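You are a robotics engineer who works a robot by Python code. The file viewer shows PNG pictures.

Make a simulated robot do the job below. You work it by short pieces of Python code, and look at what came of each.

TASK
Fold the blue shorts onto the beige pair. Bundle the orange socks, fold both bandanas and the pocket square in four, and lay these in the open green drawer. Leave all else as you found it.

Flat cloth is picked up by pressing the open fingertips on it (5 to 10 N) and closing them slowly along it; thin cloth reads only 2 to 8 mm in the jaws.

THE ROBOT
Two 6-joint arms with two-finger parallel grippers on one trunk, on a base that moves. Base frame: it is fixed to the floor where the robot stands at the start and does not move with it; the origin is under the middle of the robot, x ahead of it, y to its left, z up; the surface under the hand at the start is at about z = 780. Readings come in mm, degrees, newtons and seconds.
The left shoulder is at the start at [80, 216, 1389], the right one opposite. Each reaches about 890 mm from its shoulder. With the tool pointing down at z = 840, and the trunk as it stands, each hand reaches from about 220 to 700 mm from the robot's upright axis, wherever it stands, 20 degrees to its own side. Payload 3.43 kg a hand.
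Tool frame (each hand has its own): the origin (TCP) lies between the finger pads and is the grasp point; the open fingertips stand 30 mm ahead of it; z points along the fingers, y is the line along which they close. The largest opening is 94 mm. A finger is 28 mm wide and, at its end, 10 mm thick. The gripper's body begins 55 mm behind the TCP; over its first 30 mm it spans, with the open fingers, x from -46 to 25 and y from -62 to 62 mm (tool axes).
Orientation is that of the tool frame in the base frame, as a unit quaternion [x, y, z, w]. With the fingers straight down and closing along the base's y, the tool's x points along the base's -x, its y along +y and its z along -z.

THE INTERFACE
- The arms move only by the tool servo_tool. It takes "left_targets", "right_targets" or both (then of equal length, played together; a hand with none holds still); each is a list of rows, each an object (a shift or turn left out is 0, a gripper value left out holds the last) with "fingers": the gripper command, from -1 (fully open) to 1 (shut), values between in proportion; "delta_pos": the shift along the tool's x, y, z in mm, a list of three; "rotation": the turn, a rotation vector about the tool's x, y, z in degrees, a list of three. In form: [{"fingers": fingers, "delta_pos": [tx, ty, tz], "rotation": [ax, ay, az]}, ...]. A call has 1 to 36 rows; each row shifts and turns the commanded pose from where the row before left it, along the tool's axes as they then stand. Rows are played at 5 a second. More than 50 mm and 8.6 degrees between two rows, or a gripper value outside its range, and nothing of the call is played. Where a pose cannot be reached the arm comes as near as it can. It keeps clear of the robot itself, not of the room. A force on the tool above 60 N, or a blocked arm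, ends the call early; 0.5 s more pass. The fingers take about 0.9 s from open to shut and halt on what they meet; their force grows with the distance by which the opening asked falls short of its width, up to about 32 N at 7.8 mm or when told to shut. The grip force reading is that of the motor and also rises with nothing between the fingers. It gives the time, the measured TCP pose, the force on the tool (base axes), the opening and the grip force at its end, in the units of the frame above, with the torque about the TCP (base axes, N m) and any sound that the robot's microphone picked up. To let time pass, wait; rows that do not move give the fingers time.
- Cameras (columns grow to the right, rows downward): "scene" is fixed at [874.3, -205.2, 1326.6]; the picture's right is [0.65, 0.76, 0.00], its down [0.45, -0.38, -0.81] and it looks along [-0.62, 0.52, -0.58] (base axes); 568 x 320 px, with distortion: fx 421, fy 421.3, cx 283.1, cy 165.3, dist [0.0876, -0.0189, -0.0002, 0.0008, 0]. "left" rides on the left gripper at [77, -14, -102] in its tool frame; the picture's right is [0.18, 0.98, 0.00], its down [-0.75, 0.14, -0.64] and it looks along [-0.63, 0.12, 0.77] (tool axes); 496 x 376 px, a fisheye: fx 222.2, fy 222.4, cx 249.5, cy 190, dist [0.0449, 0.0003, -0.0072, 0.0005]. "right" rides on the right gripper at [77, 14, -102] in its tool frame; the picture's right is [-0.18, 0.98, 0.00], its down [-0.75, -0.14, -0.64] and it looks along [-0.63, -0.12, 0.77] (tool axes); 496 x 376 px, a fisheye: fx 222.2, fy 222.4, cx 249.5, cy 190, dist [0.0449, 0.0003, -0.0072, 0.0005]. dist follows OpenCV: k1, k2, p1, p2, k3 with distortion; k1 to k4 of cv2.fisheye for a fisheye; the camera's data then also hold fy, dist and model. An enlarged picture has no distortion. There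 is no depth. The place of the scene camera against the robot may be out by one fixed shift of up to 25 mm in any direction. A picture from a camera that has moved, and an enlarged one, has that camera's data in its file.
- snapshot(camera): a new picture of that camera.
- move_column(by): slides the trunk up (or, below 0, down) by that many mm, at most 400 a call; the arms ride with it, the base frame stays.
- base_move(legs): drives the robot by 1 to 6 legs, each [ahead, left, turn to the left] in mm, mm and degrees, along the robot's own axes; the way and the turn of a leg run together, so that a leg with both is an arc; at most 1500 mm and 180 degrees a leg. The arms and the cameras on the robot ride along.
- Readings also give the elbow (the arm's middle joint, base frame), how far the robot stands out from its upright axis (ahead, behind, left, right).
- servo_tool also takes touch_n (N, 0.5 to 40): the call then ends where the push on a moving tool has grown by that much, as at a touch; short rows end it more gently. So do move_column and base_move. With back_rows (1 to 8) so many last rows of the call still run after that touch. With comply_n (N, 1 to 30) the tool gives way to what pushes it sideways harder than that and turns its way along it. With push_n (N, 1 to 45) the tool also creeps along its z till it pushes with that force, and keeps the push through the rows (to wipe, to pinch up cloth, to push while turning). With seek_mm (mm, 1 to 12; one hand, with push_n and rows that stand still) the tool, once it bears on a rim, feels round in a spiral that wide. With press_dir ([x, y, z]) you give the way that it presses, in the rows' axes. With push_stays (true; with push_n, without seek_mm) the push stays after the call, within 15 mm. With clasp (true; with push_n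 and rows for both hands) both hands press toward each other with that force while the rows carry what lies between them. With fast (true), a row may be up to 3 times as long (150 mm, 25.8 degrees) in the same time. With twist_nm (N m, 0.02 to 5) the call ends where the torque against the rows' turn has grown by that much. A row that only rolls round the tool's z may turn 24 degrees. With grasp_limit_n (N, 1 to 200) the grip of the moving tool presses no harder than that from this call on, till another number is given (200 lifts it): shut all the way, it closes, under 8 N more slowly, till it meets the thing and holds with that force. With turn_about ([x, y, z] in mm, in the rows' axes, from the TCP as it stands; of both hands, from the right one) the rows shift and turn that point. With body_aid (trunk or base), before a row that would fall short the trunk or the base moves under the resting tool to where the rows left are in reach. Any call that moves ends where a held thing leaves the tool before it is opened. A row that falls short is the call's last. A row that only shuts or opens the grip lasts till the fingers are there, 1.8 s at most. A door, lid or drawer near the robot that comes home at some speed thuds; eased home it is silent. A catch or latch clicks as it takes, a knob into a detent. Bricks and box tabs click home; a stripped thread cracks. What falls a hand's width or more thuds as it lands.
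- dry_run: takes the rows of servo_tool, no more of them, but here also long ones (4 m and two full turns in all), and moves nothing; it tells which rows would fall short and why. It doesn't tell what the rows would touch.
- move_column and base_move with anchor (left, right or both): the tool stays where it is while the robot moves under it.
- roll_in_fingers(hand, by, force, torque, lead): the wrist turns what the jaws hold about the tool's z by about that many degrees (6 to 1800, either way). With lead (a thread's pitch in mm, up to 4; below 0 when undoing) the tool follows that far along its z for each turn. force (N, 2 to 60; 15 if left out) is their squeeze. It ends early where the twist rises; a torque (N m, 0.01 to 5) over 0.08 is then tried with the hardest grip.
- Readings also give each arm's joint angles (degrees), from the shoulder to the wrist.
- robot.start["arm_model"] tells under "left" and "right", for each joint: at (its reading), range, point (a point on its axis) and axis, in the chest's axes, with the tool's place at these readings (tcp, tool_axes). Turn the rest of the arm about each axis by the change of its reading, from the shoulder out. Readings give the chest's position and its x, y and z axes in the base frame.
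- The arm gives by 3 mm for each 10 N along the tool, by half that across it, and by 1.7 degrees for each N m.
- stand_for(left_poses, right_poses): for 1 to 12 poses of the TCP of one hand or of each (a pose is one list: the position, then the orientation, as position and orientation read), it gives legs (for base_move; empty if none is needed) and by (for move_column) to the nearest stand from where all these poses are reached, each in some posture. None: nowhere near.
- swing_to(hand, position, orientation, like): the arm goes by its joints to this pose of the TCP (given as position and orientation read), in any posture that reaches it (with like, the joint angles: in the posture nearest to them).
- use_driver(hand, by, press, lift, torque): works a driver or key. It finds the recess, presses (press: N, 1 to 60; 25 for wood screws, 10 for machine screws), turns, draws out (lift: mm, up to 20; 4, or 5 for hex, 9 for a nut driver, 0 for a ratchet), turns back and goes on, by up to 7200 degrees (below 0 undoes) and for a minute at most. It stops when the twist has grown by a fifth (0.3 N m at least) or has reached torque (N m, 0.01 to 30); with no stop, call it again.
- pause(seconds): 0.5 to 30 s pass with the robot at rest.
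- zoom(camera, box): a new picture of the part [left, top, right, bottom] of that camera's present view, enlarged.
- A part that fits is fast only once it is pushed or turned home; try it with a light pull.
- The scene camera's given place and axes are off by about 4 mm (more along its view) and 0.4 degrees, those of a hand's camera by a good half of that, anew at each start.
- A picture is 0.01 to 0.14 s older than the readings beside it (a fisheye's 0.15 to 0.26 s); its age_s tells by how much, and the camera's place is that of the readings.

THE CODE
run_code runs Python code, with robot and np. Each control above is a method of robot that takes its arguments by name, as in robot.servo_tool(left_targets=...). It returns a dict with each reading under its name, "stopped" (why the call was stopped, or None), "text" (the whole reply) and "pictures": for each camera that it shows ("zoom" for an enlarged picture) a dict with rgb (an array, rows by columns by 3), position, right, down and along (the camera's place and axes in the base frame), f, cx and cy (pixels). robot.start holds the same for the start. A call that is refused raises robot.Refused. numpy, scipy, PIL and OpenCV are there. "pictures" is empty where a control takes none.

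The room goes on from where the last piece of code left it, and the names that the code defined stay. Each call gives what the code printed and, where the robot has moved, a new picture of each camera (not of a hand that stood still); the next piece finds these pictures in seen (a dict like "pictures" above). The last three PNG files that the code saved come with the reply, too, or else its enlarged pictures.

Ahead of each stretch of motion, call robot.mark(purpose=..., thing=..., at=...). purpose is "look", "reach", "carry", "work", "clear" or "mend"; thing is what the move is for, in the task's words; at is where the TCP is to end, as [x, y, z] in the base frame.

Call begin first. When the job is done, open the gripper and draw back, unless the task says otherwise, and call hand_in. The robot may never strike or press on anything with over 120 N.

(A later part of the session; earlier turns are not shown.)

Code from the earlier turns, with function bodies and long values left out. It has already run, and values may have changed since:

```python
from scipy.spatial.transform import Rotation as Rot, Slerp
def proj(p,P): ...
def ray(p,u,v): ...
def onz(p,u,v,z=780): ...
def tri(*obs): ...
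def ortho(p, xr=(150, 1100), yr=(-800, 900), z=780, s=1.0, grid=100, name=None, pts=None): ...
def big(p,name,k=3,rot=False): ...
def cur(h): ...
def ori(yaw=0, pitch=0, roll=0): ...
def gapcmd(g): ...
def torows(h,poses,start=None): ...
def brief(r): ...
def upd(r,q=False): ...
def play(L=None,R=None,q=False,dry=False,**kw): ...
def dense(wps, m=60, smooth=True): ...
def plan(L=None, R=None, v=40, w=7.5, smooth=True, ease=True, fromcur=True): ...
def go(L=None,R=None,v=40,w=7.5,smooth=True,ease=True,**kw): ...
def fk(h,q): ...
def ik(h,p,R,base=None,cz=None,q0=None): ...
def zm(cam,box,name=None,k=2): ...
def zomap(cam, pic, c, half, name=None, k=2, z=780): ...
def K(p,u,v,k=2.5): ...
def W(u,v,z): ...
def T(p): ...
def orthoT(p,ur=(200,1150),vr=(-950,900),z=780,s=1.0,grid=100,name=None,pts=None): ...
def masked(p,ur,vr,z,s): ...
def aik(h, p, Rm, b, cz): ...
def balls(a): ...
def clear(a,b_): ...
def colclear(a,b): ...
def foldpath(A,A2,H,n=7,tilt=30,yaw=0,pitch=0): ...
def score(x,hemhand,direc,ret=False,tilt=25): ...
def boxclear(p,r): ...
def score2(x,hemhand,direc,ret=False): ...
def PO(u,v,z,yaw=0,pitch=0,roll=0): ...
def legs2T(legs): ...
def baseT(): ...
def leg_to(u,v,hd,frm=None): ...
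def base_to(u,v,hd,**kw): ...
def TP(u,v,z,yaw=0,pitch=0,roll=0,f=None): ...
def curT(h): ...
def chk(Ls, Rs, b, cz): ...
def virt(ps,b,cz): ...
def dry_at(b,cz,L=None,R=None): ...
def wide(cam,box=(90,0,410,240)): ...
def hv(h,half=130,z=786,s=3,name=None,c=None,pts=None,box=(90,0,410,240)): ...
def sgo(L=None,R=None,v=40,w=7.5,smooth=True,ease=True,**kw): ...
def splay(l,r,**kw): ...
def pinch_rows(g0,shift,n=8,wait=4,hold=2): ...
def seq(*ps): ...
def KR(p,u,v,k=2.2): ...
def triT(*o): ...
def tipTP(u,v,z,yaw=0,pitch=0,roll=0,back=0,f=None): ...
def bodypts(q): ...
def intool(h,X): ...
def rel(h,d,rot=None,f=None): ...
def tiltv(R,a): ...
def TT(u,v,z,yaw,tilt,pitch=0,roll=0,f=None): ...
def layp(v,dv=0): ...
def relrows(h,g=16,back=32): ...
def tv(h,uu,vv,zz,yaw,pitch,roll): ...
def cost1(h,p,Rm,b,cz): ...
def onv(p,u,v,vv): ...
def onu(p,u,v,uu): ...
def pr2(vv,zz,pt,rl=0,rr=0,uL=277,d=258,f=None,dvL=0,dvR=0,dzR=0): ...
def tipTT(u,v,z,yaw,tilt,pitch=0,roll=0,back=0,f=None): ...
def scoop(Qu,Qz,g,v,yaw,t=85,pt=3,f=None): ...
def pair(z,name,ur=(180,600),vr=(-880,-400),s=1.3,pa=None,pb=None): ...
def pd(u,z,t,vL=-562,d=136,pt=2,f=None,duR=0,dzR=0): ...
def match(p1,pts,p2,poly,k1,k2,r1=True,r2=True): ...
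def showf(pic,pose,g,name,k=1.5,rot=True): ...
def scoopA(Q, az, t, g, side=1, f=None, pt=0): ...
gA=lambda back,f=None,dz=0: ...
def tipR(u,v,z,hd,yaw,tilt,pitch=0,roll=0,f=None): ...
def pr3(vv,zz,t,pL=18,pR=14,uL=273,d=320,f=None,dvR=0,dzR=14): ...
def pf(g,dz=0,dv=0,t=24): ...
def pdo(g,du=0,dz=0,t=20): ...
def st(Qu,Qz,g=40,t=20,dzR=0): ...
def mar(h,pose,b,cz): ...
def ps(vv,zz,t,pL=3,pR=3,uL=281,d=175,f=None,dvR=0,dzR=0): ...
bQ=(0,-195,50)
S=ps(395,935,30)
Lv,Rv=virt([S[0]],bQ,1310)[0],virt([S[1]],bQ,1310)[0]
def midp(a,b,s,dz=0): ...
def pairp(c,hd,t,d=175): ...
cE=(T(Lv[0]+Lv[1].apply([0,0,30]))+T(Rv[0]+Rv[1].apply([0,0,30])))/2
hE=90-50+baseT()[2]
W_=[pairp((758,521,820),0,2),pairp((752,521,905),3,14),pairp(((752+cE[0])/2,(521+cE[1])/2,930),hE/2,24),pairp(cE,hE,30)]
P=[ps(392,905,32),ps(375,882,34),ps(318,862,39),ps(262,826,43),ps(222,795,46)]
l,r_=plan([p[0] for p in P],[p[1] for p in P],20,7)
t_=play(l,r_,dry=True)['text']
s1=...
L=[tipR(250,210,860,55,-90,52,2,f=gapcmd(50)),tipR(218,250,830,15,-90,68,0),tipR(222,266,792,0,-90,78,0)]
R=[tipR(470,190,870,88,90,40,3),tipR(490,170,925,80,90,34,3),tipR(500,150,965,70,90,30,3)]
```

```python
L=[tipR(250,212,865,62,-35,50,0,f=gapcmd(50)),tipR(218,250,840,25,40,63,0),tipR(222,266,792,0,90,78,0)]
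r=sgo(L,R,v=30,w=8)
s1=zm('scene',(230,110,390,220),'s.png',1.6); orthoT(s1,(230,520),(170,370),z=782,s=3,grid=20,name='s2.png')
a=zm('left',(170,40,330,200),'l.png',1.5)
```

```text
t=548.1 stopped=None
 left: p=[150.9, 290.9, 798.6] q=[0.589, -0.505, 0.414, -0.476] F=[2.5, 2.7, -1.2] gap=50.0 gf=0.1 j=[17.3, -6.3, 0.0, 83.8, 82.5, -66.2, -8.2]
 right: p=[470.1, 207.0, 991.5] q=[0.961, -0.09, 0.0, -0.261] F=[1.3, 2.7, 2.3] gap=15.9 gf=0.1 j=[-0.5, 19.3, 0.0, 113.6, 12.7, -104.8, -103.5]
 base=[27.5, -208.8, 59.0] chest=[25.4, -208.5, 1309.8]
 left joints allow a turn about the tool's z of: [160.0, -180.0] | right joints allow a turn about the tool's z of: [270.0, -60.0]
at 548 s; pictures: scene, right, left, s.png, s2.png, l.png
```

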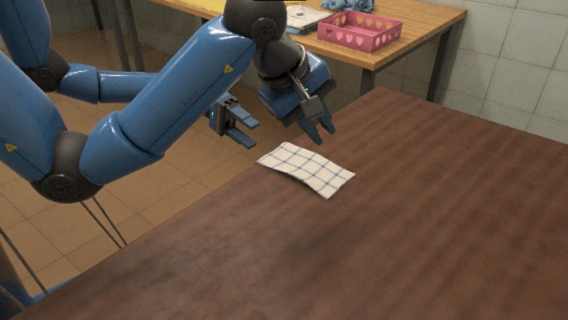

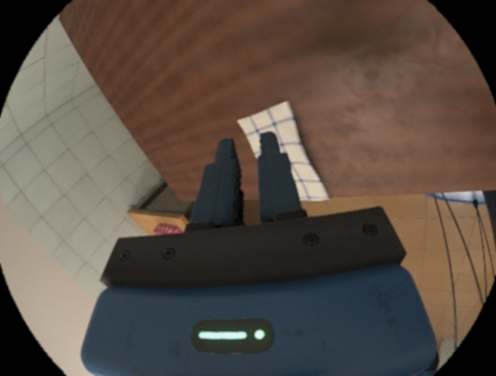

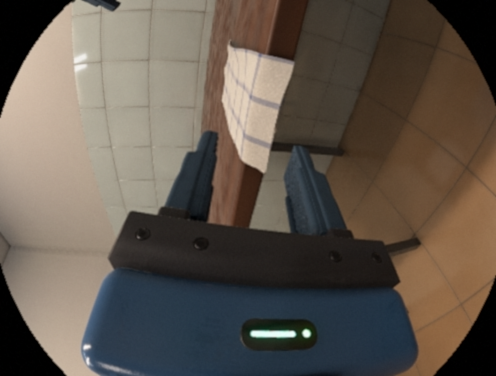

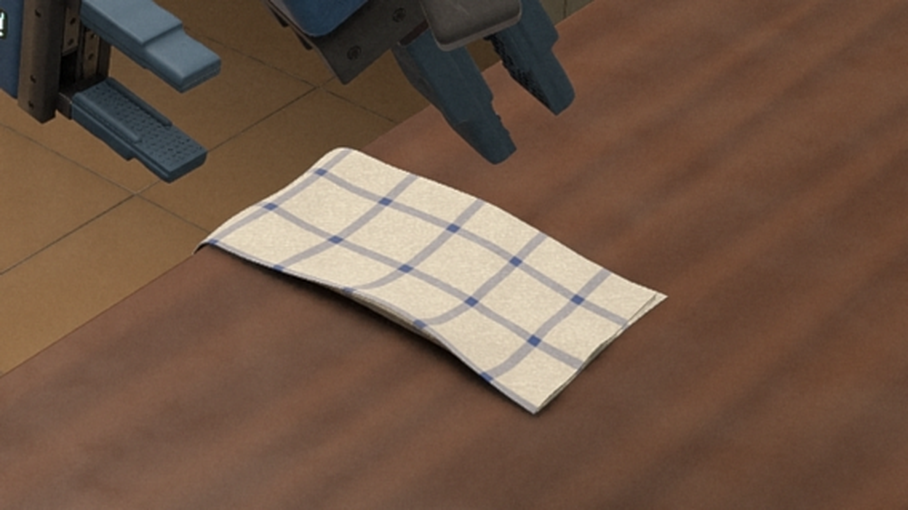

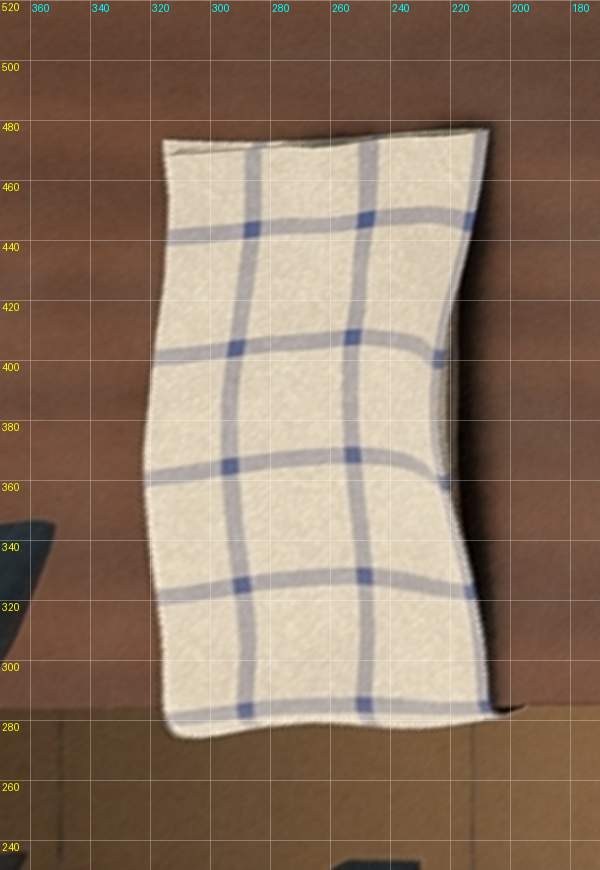

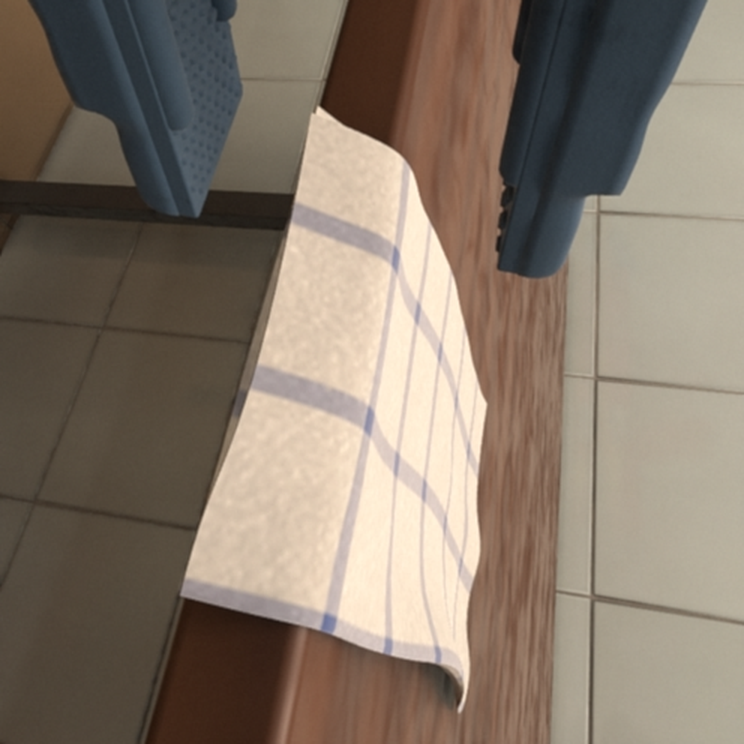

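```python
k=1.5
print('sq',triT(KR(a,369,420,k),K(s1,271,206,1.6)),triT(KR(a,396,258,k),K(s1,320,172,1.6)),triT(KR(a,329,623,k),K(s1,213,243,1.6)))
print('top edge',[onv(*KR(a,252,378,k),vv) for vv in (245,249,253)],[onv(*KR(a,292,213,k),vv) for vv in (285,289)])
print('bottom edge',[onv(*KR(a,236,403,k),vv) for vv in (245,249,253)])
print('crease end',[onv(*KR(a,181,595,k),vv) for vv in (204,208)],'table edge',T(onz(*KR(a,297,660,k),779)),onu(*KR(a,150,735,k),281))
```

```text
sq (array([287.1, 245.7, 782.7]), array([1.8, 1.8])) (array([285.2, 284.3, 782.5]), array([2., 2.])) (array([285.8, 206.6, 781.8]), array([0.7, 0.7]))
top edge [array([271. , 245. , 758.3]), array([283.5, 249. , 752.9]), array([296. , 253. , 747.6])] [array([270.1, 285. , 757.1]), array([277.4, 289. , 753.9])]
bottom edge [array([290.3, 245. , 747.8]), array([304.2, 249. , 741.7]), array([318.1, 253. , 735.6])]
crease end [array([268.5, 204. , 757.3]), array([313.8, 208. , 737.4])] table edge [277.5 198.9 779. ] [281.  183.5 753.6]
at 548 s; pictures: none, as the robot has not moved
```

```python
vs=261
def sq(u_,z_,t,g=50,f=None): return scoop(u_,z_,g,vs,90,t,0,f=f)
r=sgo([sq(255,741,74),sq(289,739,72)],None,v=16,smooth=False,q=True)
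a0=zm('left',(215,70,325,180),'l0.png',1.2)
Qs=[(289,744,72),(288,748,72),(284,749.5,72),(280,751,72),(276.5,753,73),(275.5,758,75),(274.5,765,78),(274,772,81),(274.5,778,83),(275.5,781,84)]
r=splay([sq(*q) for q in Qs],None)
a=zm('left',(230,90,330,190),'l.png',1.3)
s1=zm('scene',(225,110,325,175),'s.png',1.6)
```

```text
t=552.4 stopped=None
 left: p=[206.8, 294.4, 808.6] q=[0.565, -0.485, 0.435, -0.507] F=[2.4, 1.3, -3.8] gap=50.0 gf=0.0 j=[8.1, -2.7, 0.0, 78.2, 91.8, -57.9, -13.3]
 right: p=[470.1, 206.9, 991.5] q=[0.961, -0.089, 0.0, -0.261] F=[1.2, 2.4, 2.3] gap=15.9 gf=0.0 j=[-0.5, 19.2, 0.0, 113.6, 12.8, -104.7, -103.5]
 base=[27.5, -208.8, 59.0] chest=[25.4, -208.7, 1309.8]
 left joints allow a turn about the tool's z of: [160.0, -180.0]
at 553 s; pictures: scene, left, l0.png, l.png, s.png
```

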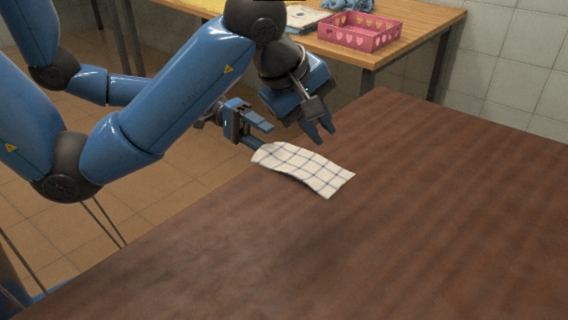

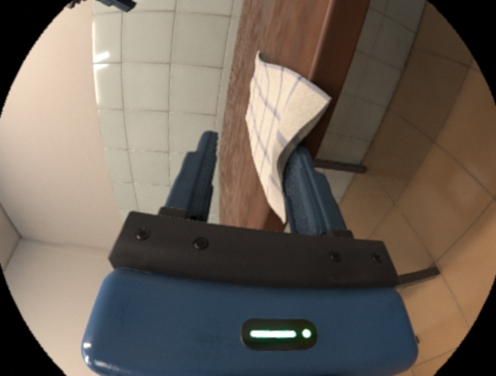

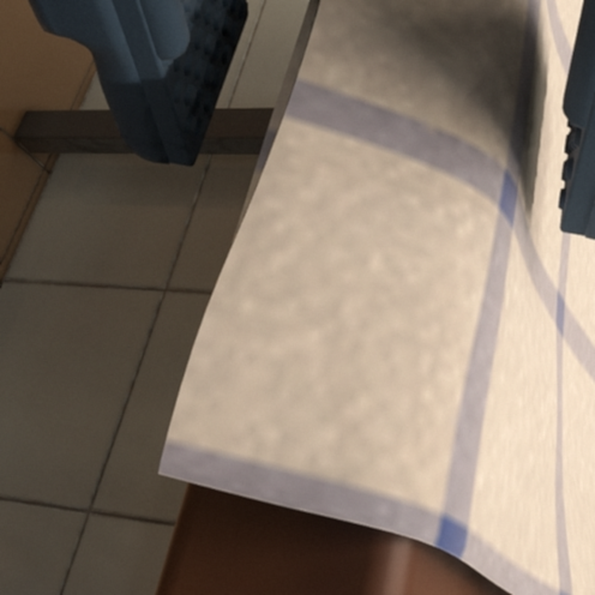

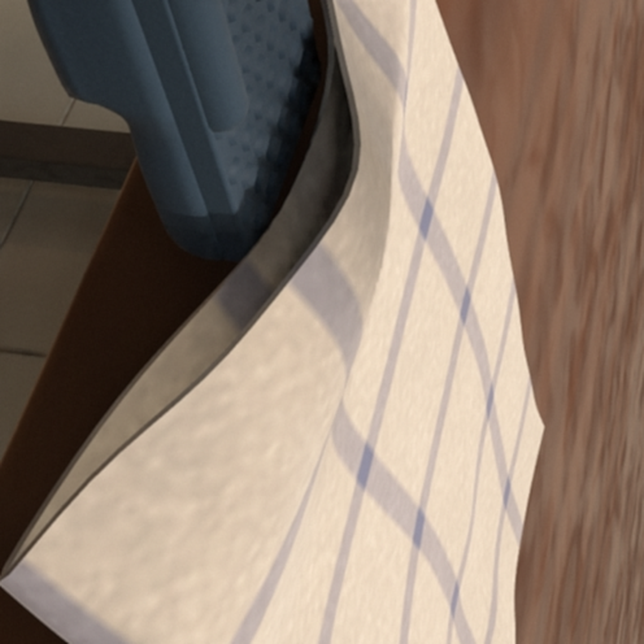

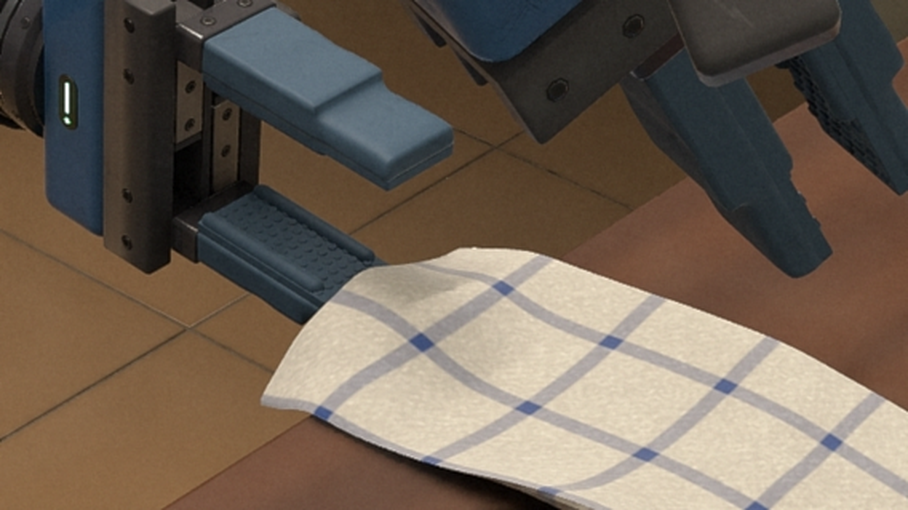

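```python
rows=[sq(276,783,84,38),sq(277,784,84,26),sq(277,785,84,16),sq(277.5,786,84,8),sq(277.5,787,84,2,1.0),sq(277.5,787.3,84,2,1.0),sq(277.5,787.6,84,2,1.0)]
r=splay(rows,None,q=True); print(r['left_finger_gap'],r['left_grasp_force'])
robot.mark(purpose='carry',thing='pocket square',at=[float(x) for x in W(300,250,1160)])
r=sgo([tipR(282,vs,825,0,90,78),tipR(305,vs,875,0,90,68)],[tipR(500,130,985,68,90,30,3),tipR(490,70,1010,62,90,32,3)],v=20)
a=zm('left',(170,40,370,240),'l.png',1.3)
s1=zm('scene',(225,70,385,200),'s.png',1.6)
```

```text
2.2 31.9
t=555.9 stopped=None
 left: p=[235.8, 299.1, 886.6] q=[0.627, -0.542, 0.364, -0.426] F=[2.1, 1.2, 0.2] gap=2.2 gf=32.3 j=[2.0, -2.1, 0.0, 101.8, 57.8, -60.4, 25.6]
 right: p=[470.0, 126.2, 1034.9] q=[0.948, -0.155, 0.024, -0.277] F=[2.1, 0.9, 1.5] gap=15.9 gf=0.0 j=[4.3, 13.8, 0.0, 131.9, 12.1, -114.7, -98.5]
 base=[27.5, -208.8, 59.0] chest=[25.4, -208.6, 1309.8]
 left joints allow a turn about the tool's z of: [190.0, -140.0] | right joints allow a turn about the tool's z of: [270.0, -70.0]
at 556 s; pictures: scene, right, left, l.png, s.png
```

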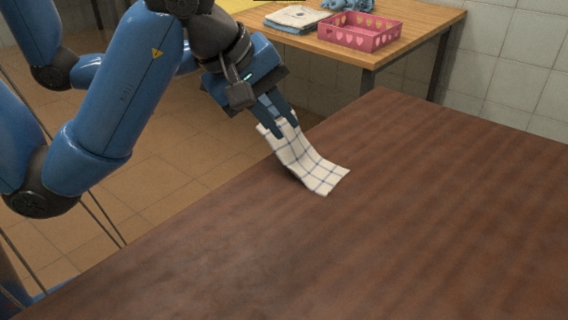

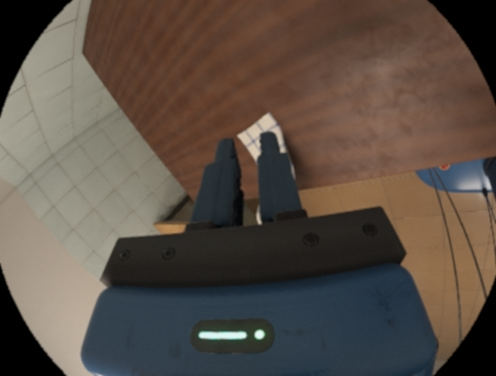

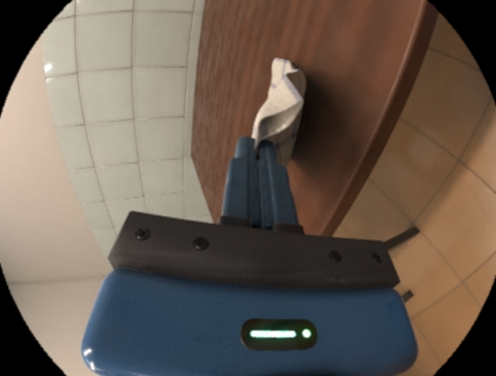

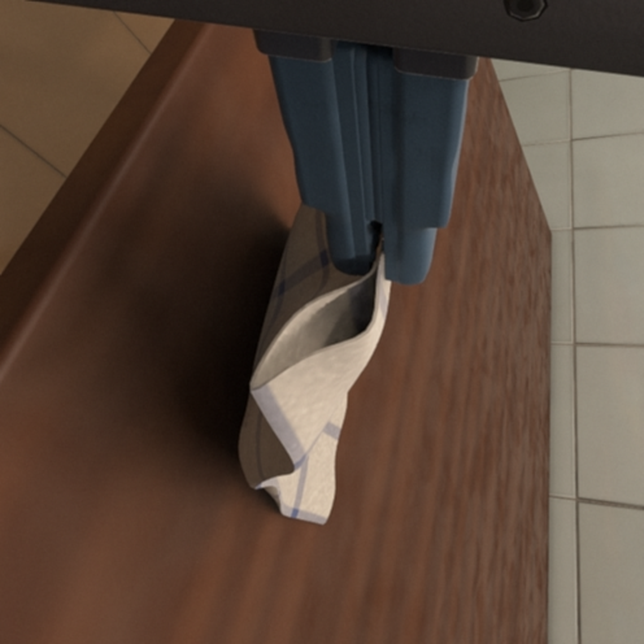

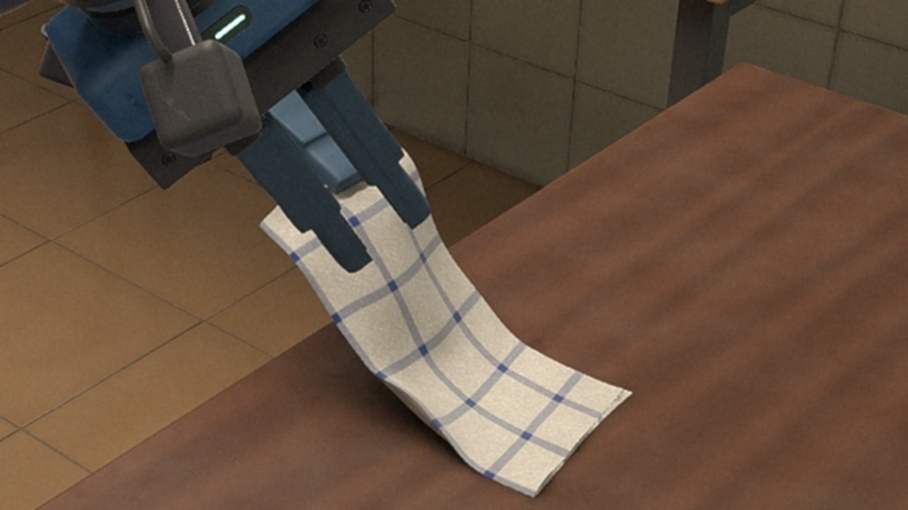

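```python
def pq(v,z,t,u=365,f=None): return tipR(u,v,z,-90,90,t,f=f)
bD=(-200,-630,0)
PD=[pq(-560,1155,52),pq(-548,1040,45),pq(-600,1012,42),pq(-660,975,38),pq(-712,922,33),pq(-660,905,30),pq(-622,865,28),pq(-610,828,28)]
dry_at(bD,1410,PD,None)
chk(PD,[tipR(330,-840,1110,12,90,32,3)]*len(PD),bD,1410)
Lv=virt([PD[0]],bD,1410)[0]; print(T(Lv[0]))
```

```text
left hand would fall short: row 1 (row 1: joint 5 at its end (1 is at the shoulder); short by 5.0 mm and 1.0 degrees; another posture of the arm reaches the last pose; with body_aid the robot looks for a place from which the rows are in reach)
L [ 365.  -536.4 1173.5] [  5.  37.  93. 117.] vio 14 R [ 314.8 -844.8 1135.4] [ -6.  20. 126. 115.] vio 10 arm-arm 219 col 122 box 147
L [ 365.  -526.8 1061.2] [  4.  31.  86. 111.] vio 0 R [ 314.8 -844.8 1135.4] [ -6.  20. 126. 115.] vio 10 arm-arm 240 col 122 box 138
L [ 365.  -579.9 1034.3] [ -3.  30.  84. 105.] vio 0 R [ 314.8 -844.8 1135.4] [ -6.  20. 126. 115.] vio 10 arm-arm 198 col 122 box 115
L [ 365.  -641.5  998.6] [-12.  30.  78.  98.] vio 0 R [ 314.8 -844.8 1135.4] [ -6.  20. 126. 115.] vio 10 arm-arm 151 col 122 box 83
L [ 365.  -695.7  947.2] [-19.  32.  67.  88.] vio 0 R [ 314.8 -844.8 1135.4] [ -6.  20. 126. 115.] vio 10 arm-arm 120 col 117 box 36
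L [ 365. -645.  931.] [-15.  30.  69.  91.] vio 0 R [ 314.8 -844.8 1135.4] [ -6.  20. 126. 115.] vio 10 arm-arm 167 col 120 box 22
L [ 365.  -607.9  891.5] [-11.  29.  65.  88.] vio 0 R [ 314.8 -844.8 1135.4] [ -6.  20. 126. 115.] vio 10 arm-arm 216 col 122 box -16
L [ 365.  -595.9  854.5] [-10.  29.  57.  82.] vio 0 R [ 314.8 -844.8 1135.4] [ -6.  20. 126. 115.] vio 10 arm-arm 247 col 122 box -48
[ 283.4  284.9 1073.3]
at 556 s; pictures: scene
```

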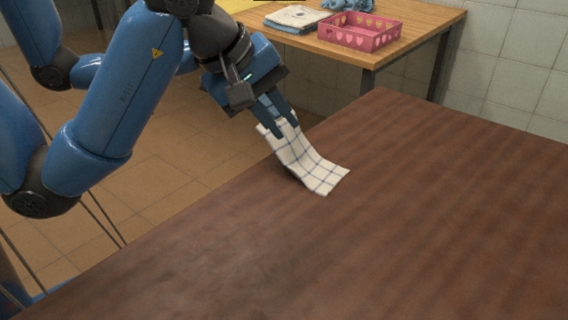

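```python
C0=tipR(365,-570,1155,-66,90,52)
dry_at(bD,1440,[C0]+PD[1:],None)
Lv=virt([C0],bD,1440)[0]
r=sgo([tipR(322,262,950,-6,90,58),Lv],None,v=26,q=True)
r=upd(robot.move_column(by=130),q=True)
s1=zm('scene',(200,0,400,150),'s.png',1.4)
r=base_to(-200,-622,0); print(curT('left'),curT('right'))
robot.pause(seconds=0.8)
a=zm('left',(170,20,430,280),'l.png',1.4); b=zm('right',(100,0,400,300),'r.png',1.4)
```

```text
every row is in reach
t=563.9 stopped=None
 left: p=[432.1, -492.7, 1174.2] q=[-0.251, 0.864, -0.419, 0.12] F=[2.1, -0.9, -1.3] gap=2.2 gf=32.2 j=[1.6, 19.2, 0.0, 114.0, 48.0, -101.9, 46.9]
 right: p=[432.8, -784.2, 1165.4] q=[0.789, -0.547, 0.141, -0.241] F=[2.7, -1.1, 1.5] gap=15.9 gf=0.0 j=[4.3, 13.9, 0.0, 132.0, 12.2, -114.9, -98.5]
 base=[-107.7, -646.6, 8.1] chest=[-107.3, -651.0, 1439.4]
baseT [-2.021e+02 -6.236e+02 -4.000e-01]
[ 354.5 -551.2 1174.2] [ 312.1 -839.6 1165.4]
at 565 s; pictures: scene, right, left, s.png, l.png, r.png
```

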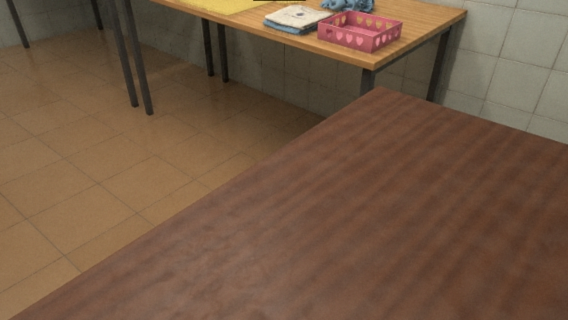

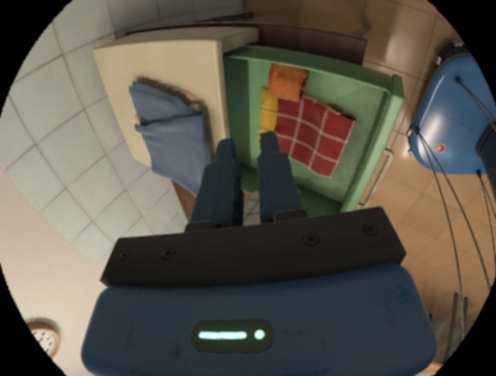

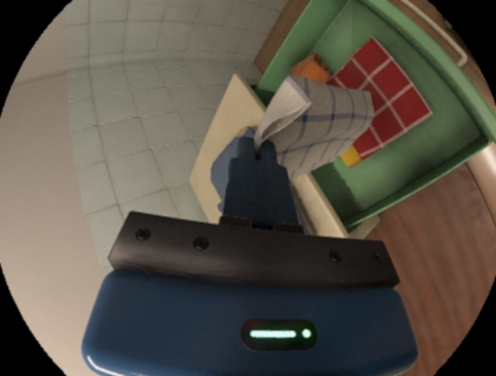

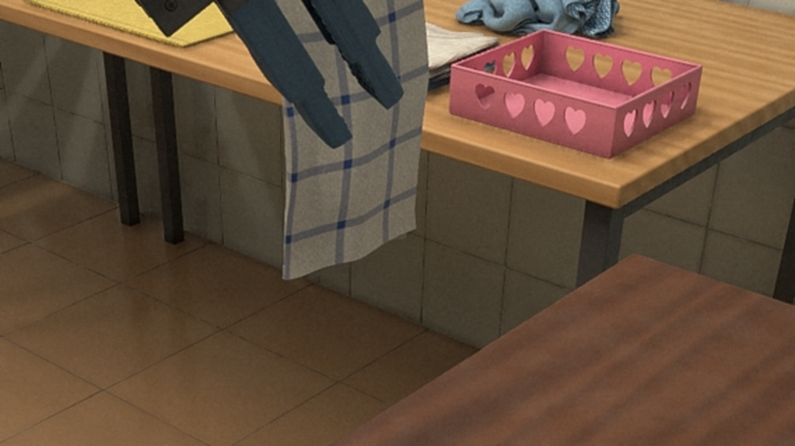

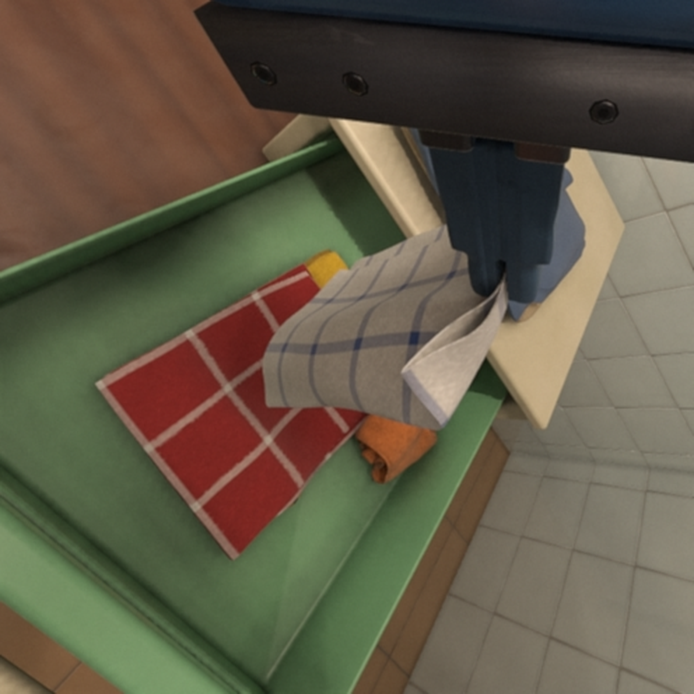

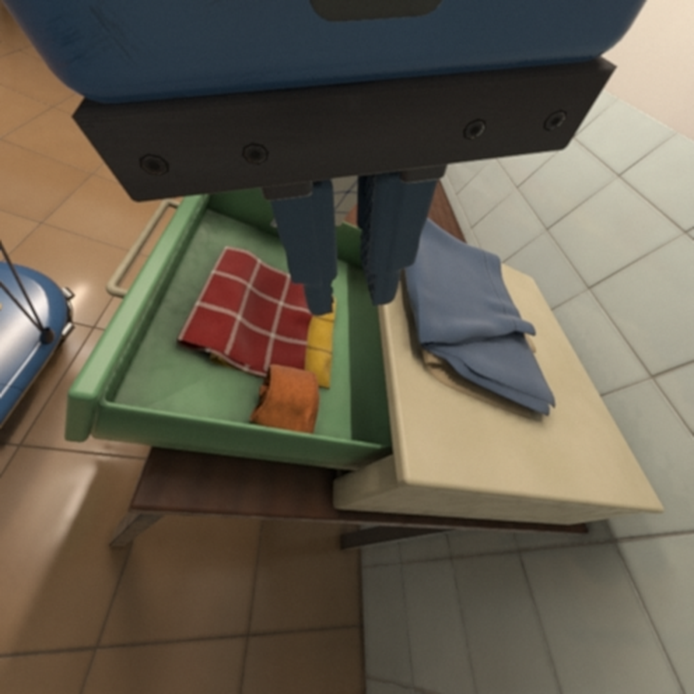

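```python
PD=[tipR(366,-552,1095,-84,90,46),pq(-546,1036,38),pq(-596,1012,36),pq(-655,976,34),pq(-708,920,30)]
robot.mark(purpose='work',thing='pocket square',at=[float(x) for x in PD[-1][0]])
r=sgo(PD[:2],None,v=20,w=6,q=True)
r=sgo(PD[2:],None,v=17)
a=zm('left',(190,20,390,220),'l.png',1.4); b=zm('right',(260,60,380,180),'r.png',1.4)
pair(815,'f.png',ur=(260,500),vr=(-780,-520),s=2.2)
```

```text
t=571.3 stopped=None
 left: p=[463.2, -631.8, 946.6] q=[-0.068, 0.963, -0.259, 0.018] F=[1.5, 1.0, 0.1] gap=2.4 gf=32.3 j=[-20.1, 26.9, 0.0, 68.1, 28.2, -84.5, 19.9]
 right: p=[434.9, -781.2, 1165.0] q=[0.79, -0.547, 0.14, -0.239] F=[2.3, 0.1, 1.9] gap=15.9 gf=0.2 j=[4.3, 13.9, 0.0, 132.0, 12.1, -114.9, -98.5]
 base=[-107.3, -646.3, 8.2] chest=[-105.1, -648.0, 1439.4]
 left joints allow a turn about the tool's z of: [190.0, -150.0]
at 571 s; pictures: scene, left, l.png, r.png, f.png
```

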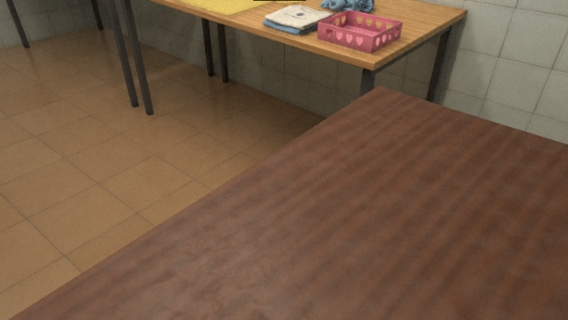

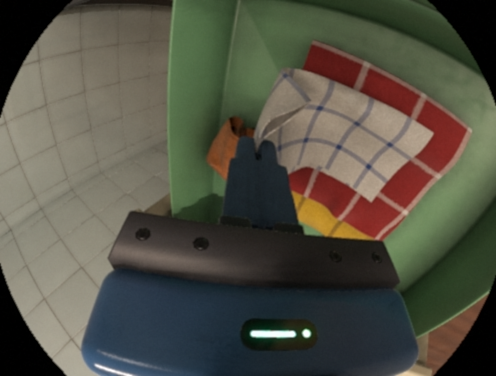

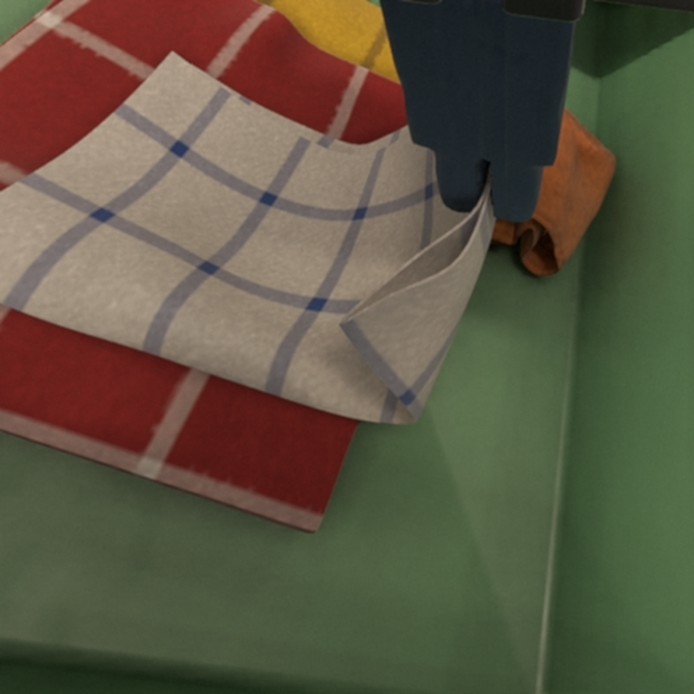

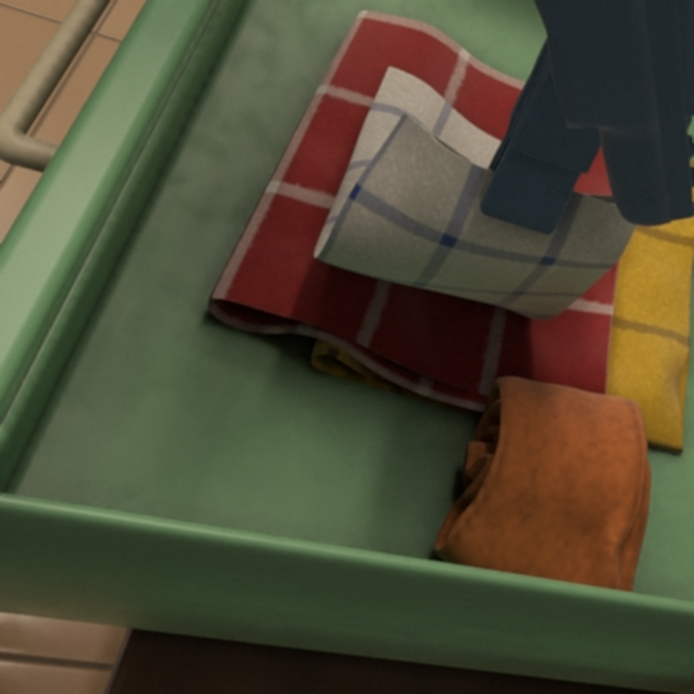

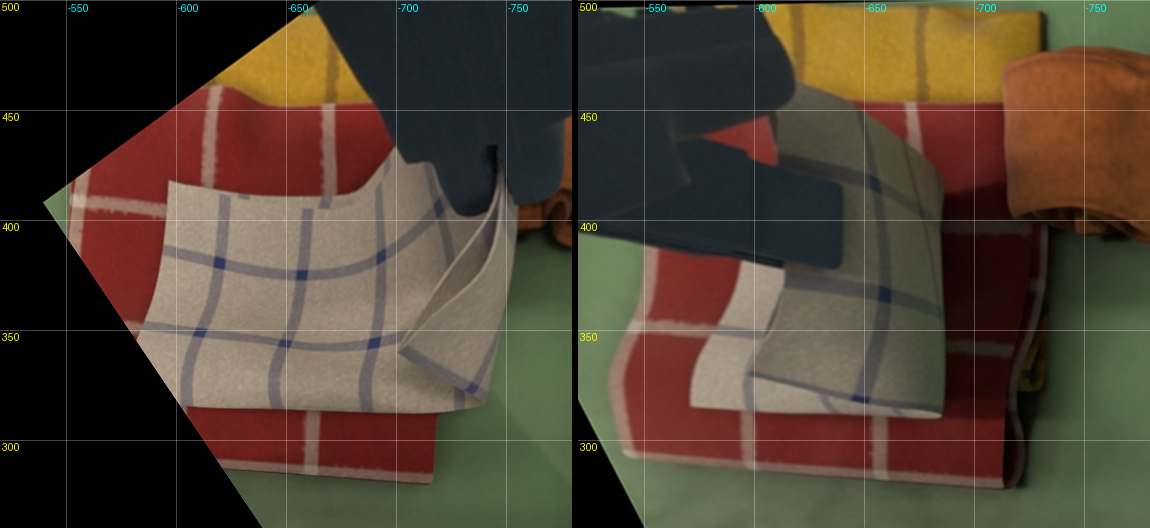

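```python
import inspect
print(curT('left') if callable(curT) else curT)
a=robot.snapshot(camera='right'); b=robot.snapshot(camera='left'); c=robot.snapshot(camera='scene')
from PIL import Image
for n,r in (('right',a),('left',b),('scene',c)):
    im=Image.fromarray(r['pictures'][n]['rgb']); im=im.resize((im.width*2,im.height*2),Image.LANCZOS); im.save(f'/tmp/{n}_now.png')
```

```text
[ 364.7 -693.3  946.6]
at 571 s; pictures: right_now.png, left_now.png, scene_now.png
```

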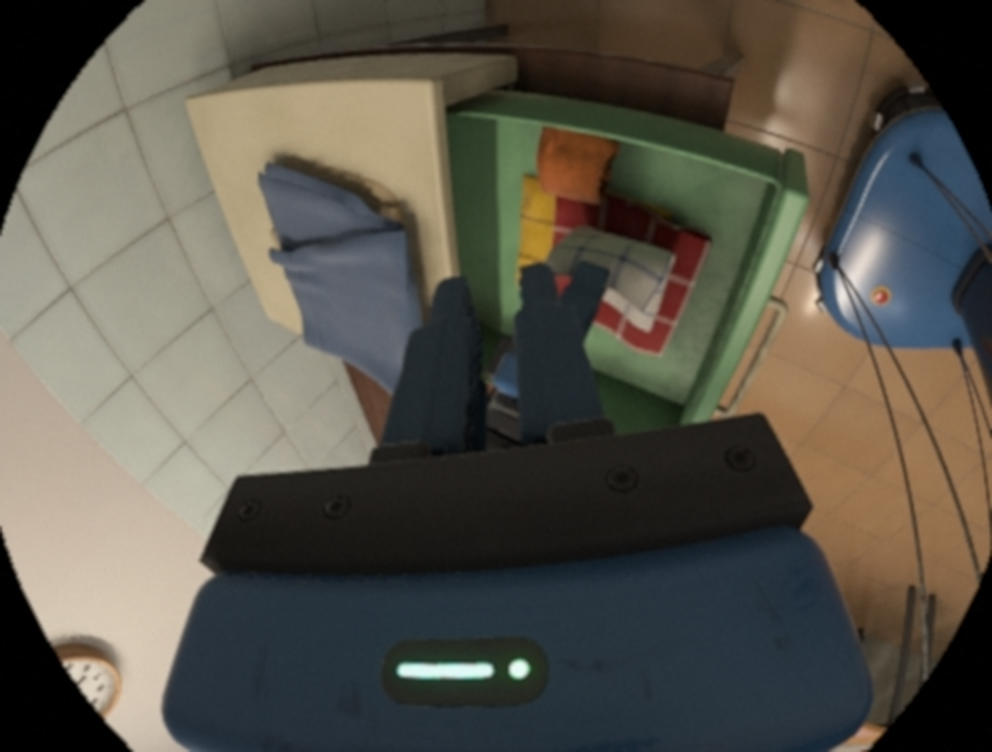

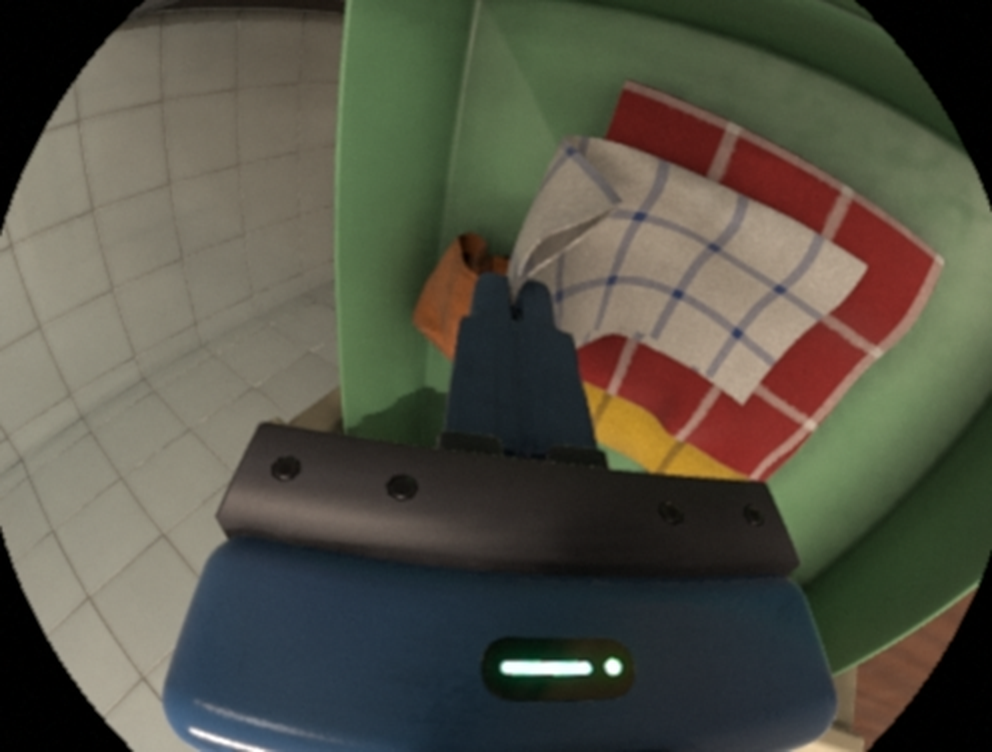

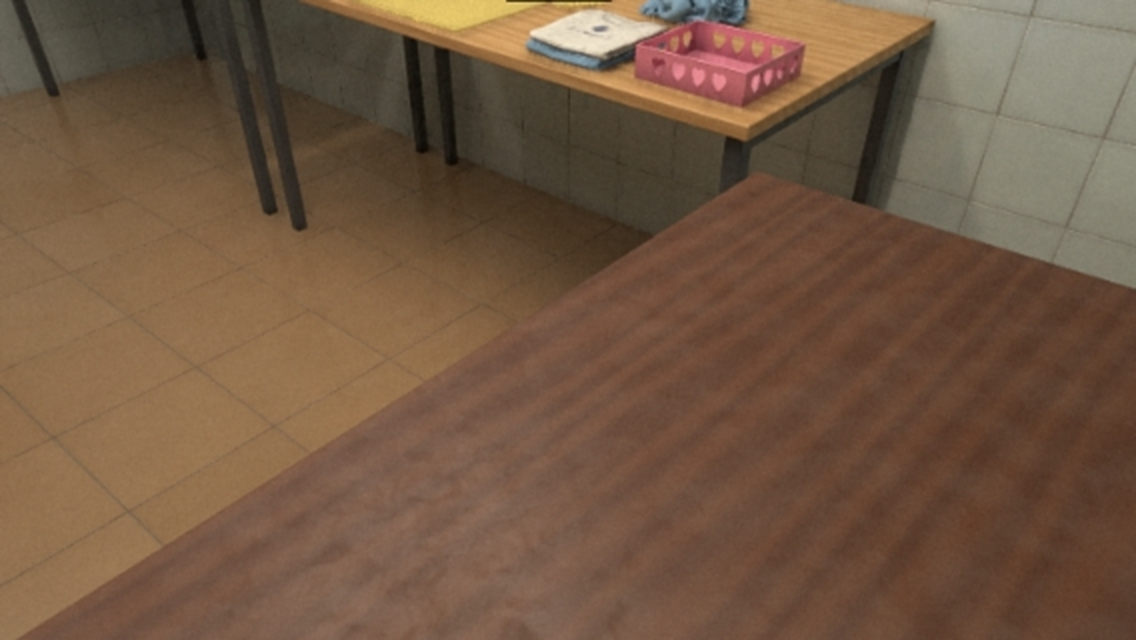

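```python
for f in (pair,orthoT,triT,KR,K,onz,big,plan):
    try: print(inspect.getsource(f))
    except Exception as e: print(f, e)
print(curT('left'),curT('right'))
a=zm('left',[200,40,480,250],'l1',1)
b=zm('right',[230,60,370,190],'r1',1)
```

```text
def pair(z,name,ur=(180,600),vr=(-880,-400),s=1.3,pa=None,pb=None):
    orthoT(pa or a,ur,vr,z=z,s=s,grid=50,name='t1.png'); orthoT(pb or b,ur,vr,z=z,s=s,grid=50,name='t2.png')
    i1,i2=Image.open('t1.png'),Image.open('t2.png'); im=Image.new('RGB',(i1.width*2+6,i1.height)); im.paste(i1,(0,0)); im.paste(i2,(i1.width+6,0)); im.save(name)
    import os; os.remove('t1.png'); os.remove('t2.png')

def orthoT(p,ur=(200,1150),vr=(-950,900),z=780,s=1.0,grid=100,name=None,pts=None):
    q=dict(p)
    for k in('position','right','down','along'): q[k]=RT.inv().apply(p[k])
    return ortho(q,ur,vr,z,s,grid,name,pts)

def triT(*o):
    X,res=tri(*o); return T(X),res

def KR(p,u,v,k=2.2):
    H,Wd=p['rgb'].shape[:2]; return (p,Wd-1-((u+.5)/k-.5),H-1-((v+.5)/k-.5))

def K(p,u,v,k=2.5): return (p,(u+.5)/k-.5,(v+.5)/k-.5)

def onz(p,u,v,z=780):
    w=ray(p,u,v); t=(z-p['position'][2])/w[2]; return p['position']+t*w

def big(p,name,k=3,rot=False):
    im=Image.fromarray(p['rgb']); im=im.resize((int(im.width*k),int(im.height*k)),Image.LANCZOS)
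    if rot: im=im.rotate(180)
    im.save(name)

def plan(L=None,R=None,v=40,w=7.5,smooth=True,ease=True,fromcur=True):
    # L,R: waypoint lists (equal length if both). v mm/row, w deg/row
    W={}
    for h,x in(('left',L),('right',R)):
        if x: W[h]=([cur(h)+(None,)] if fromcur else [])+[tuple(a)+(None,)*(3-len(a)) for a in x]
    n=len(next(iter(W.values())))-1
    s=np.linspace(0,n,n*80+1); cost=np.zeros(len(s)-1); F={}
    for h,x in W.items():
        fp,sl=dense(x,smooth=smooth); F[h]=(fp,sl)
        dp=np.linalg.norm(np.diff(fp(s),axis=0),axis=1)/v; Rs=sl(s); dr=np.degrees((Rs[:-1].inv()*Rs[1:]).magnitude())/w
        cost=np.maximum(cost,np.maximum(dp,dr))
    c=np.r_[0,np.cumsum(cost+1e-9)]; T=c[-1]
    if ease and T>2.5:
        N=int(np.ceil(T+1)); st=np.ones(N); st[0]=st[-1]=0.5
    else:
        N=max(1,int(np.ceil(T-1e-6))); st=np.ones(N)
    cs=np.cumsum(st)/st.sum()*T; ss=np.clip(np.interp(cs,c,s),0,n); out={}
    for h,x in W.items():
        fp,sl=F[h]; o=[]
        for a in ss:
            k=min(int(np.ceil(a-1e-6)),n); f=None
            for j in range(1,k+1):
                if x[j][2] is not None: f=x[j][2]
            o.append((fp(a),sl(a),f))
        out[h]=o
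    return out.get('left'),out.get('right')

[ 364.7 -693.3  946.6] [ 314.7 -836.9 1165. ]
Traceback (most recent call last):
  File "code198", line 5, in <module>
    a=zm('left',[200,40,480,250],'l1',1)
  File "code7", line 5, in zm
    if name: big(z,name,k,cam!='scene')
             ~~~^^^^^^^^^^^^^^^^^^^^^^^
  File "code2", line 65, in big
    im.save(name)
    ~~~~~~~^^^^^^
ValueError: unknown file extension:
at 571 s; pictures: 852_zoom.png
```

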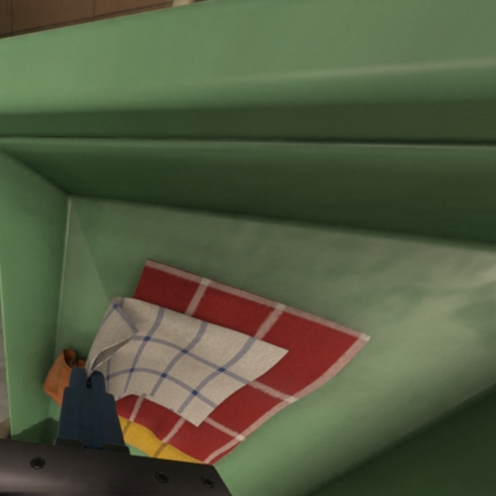

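```python
a=zm('left',[240,50,440,230],'l1.png',2)
b=zm('right',[255,95,355,185],'r1.png',2)
```

```text
at 571 s; pictures: l1.png, r1.png
```

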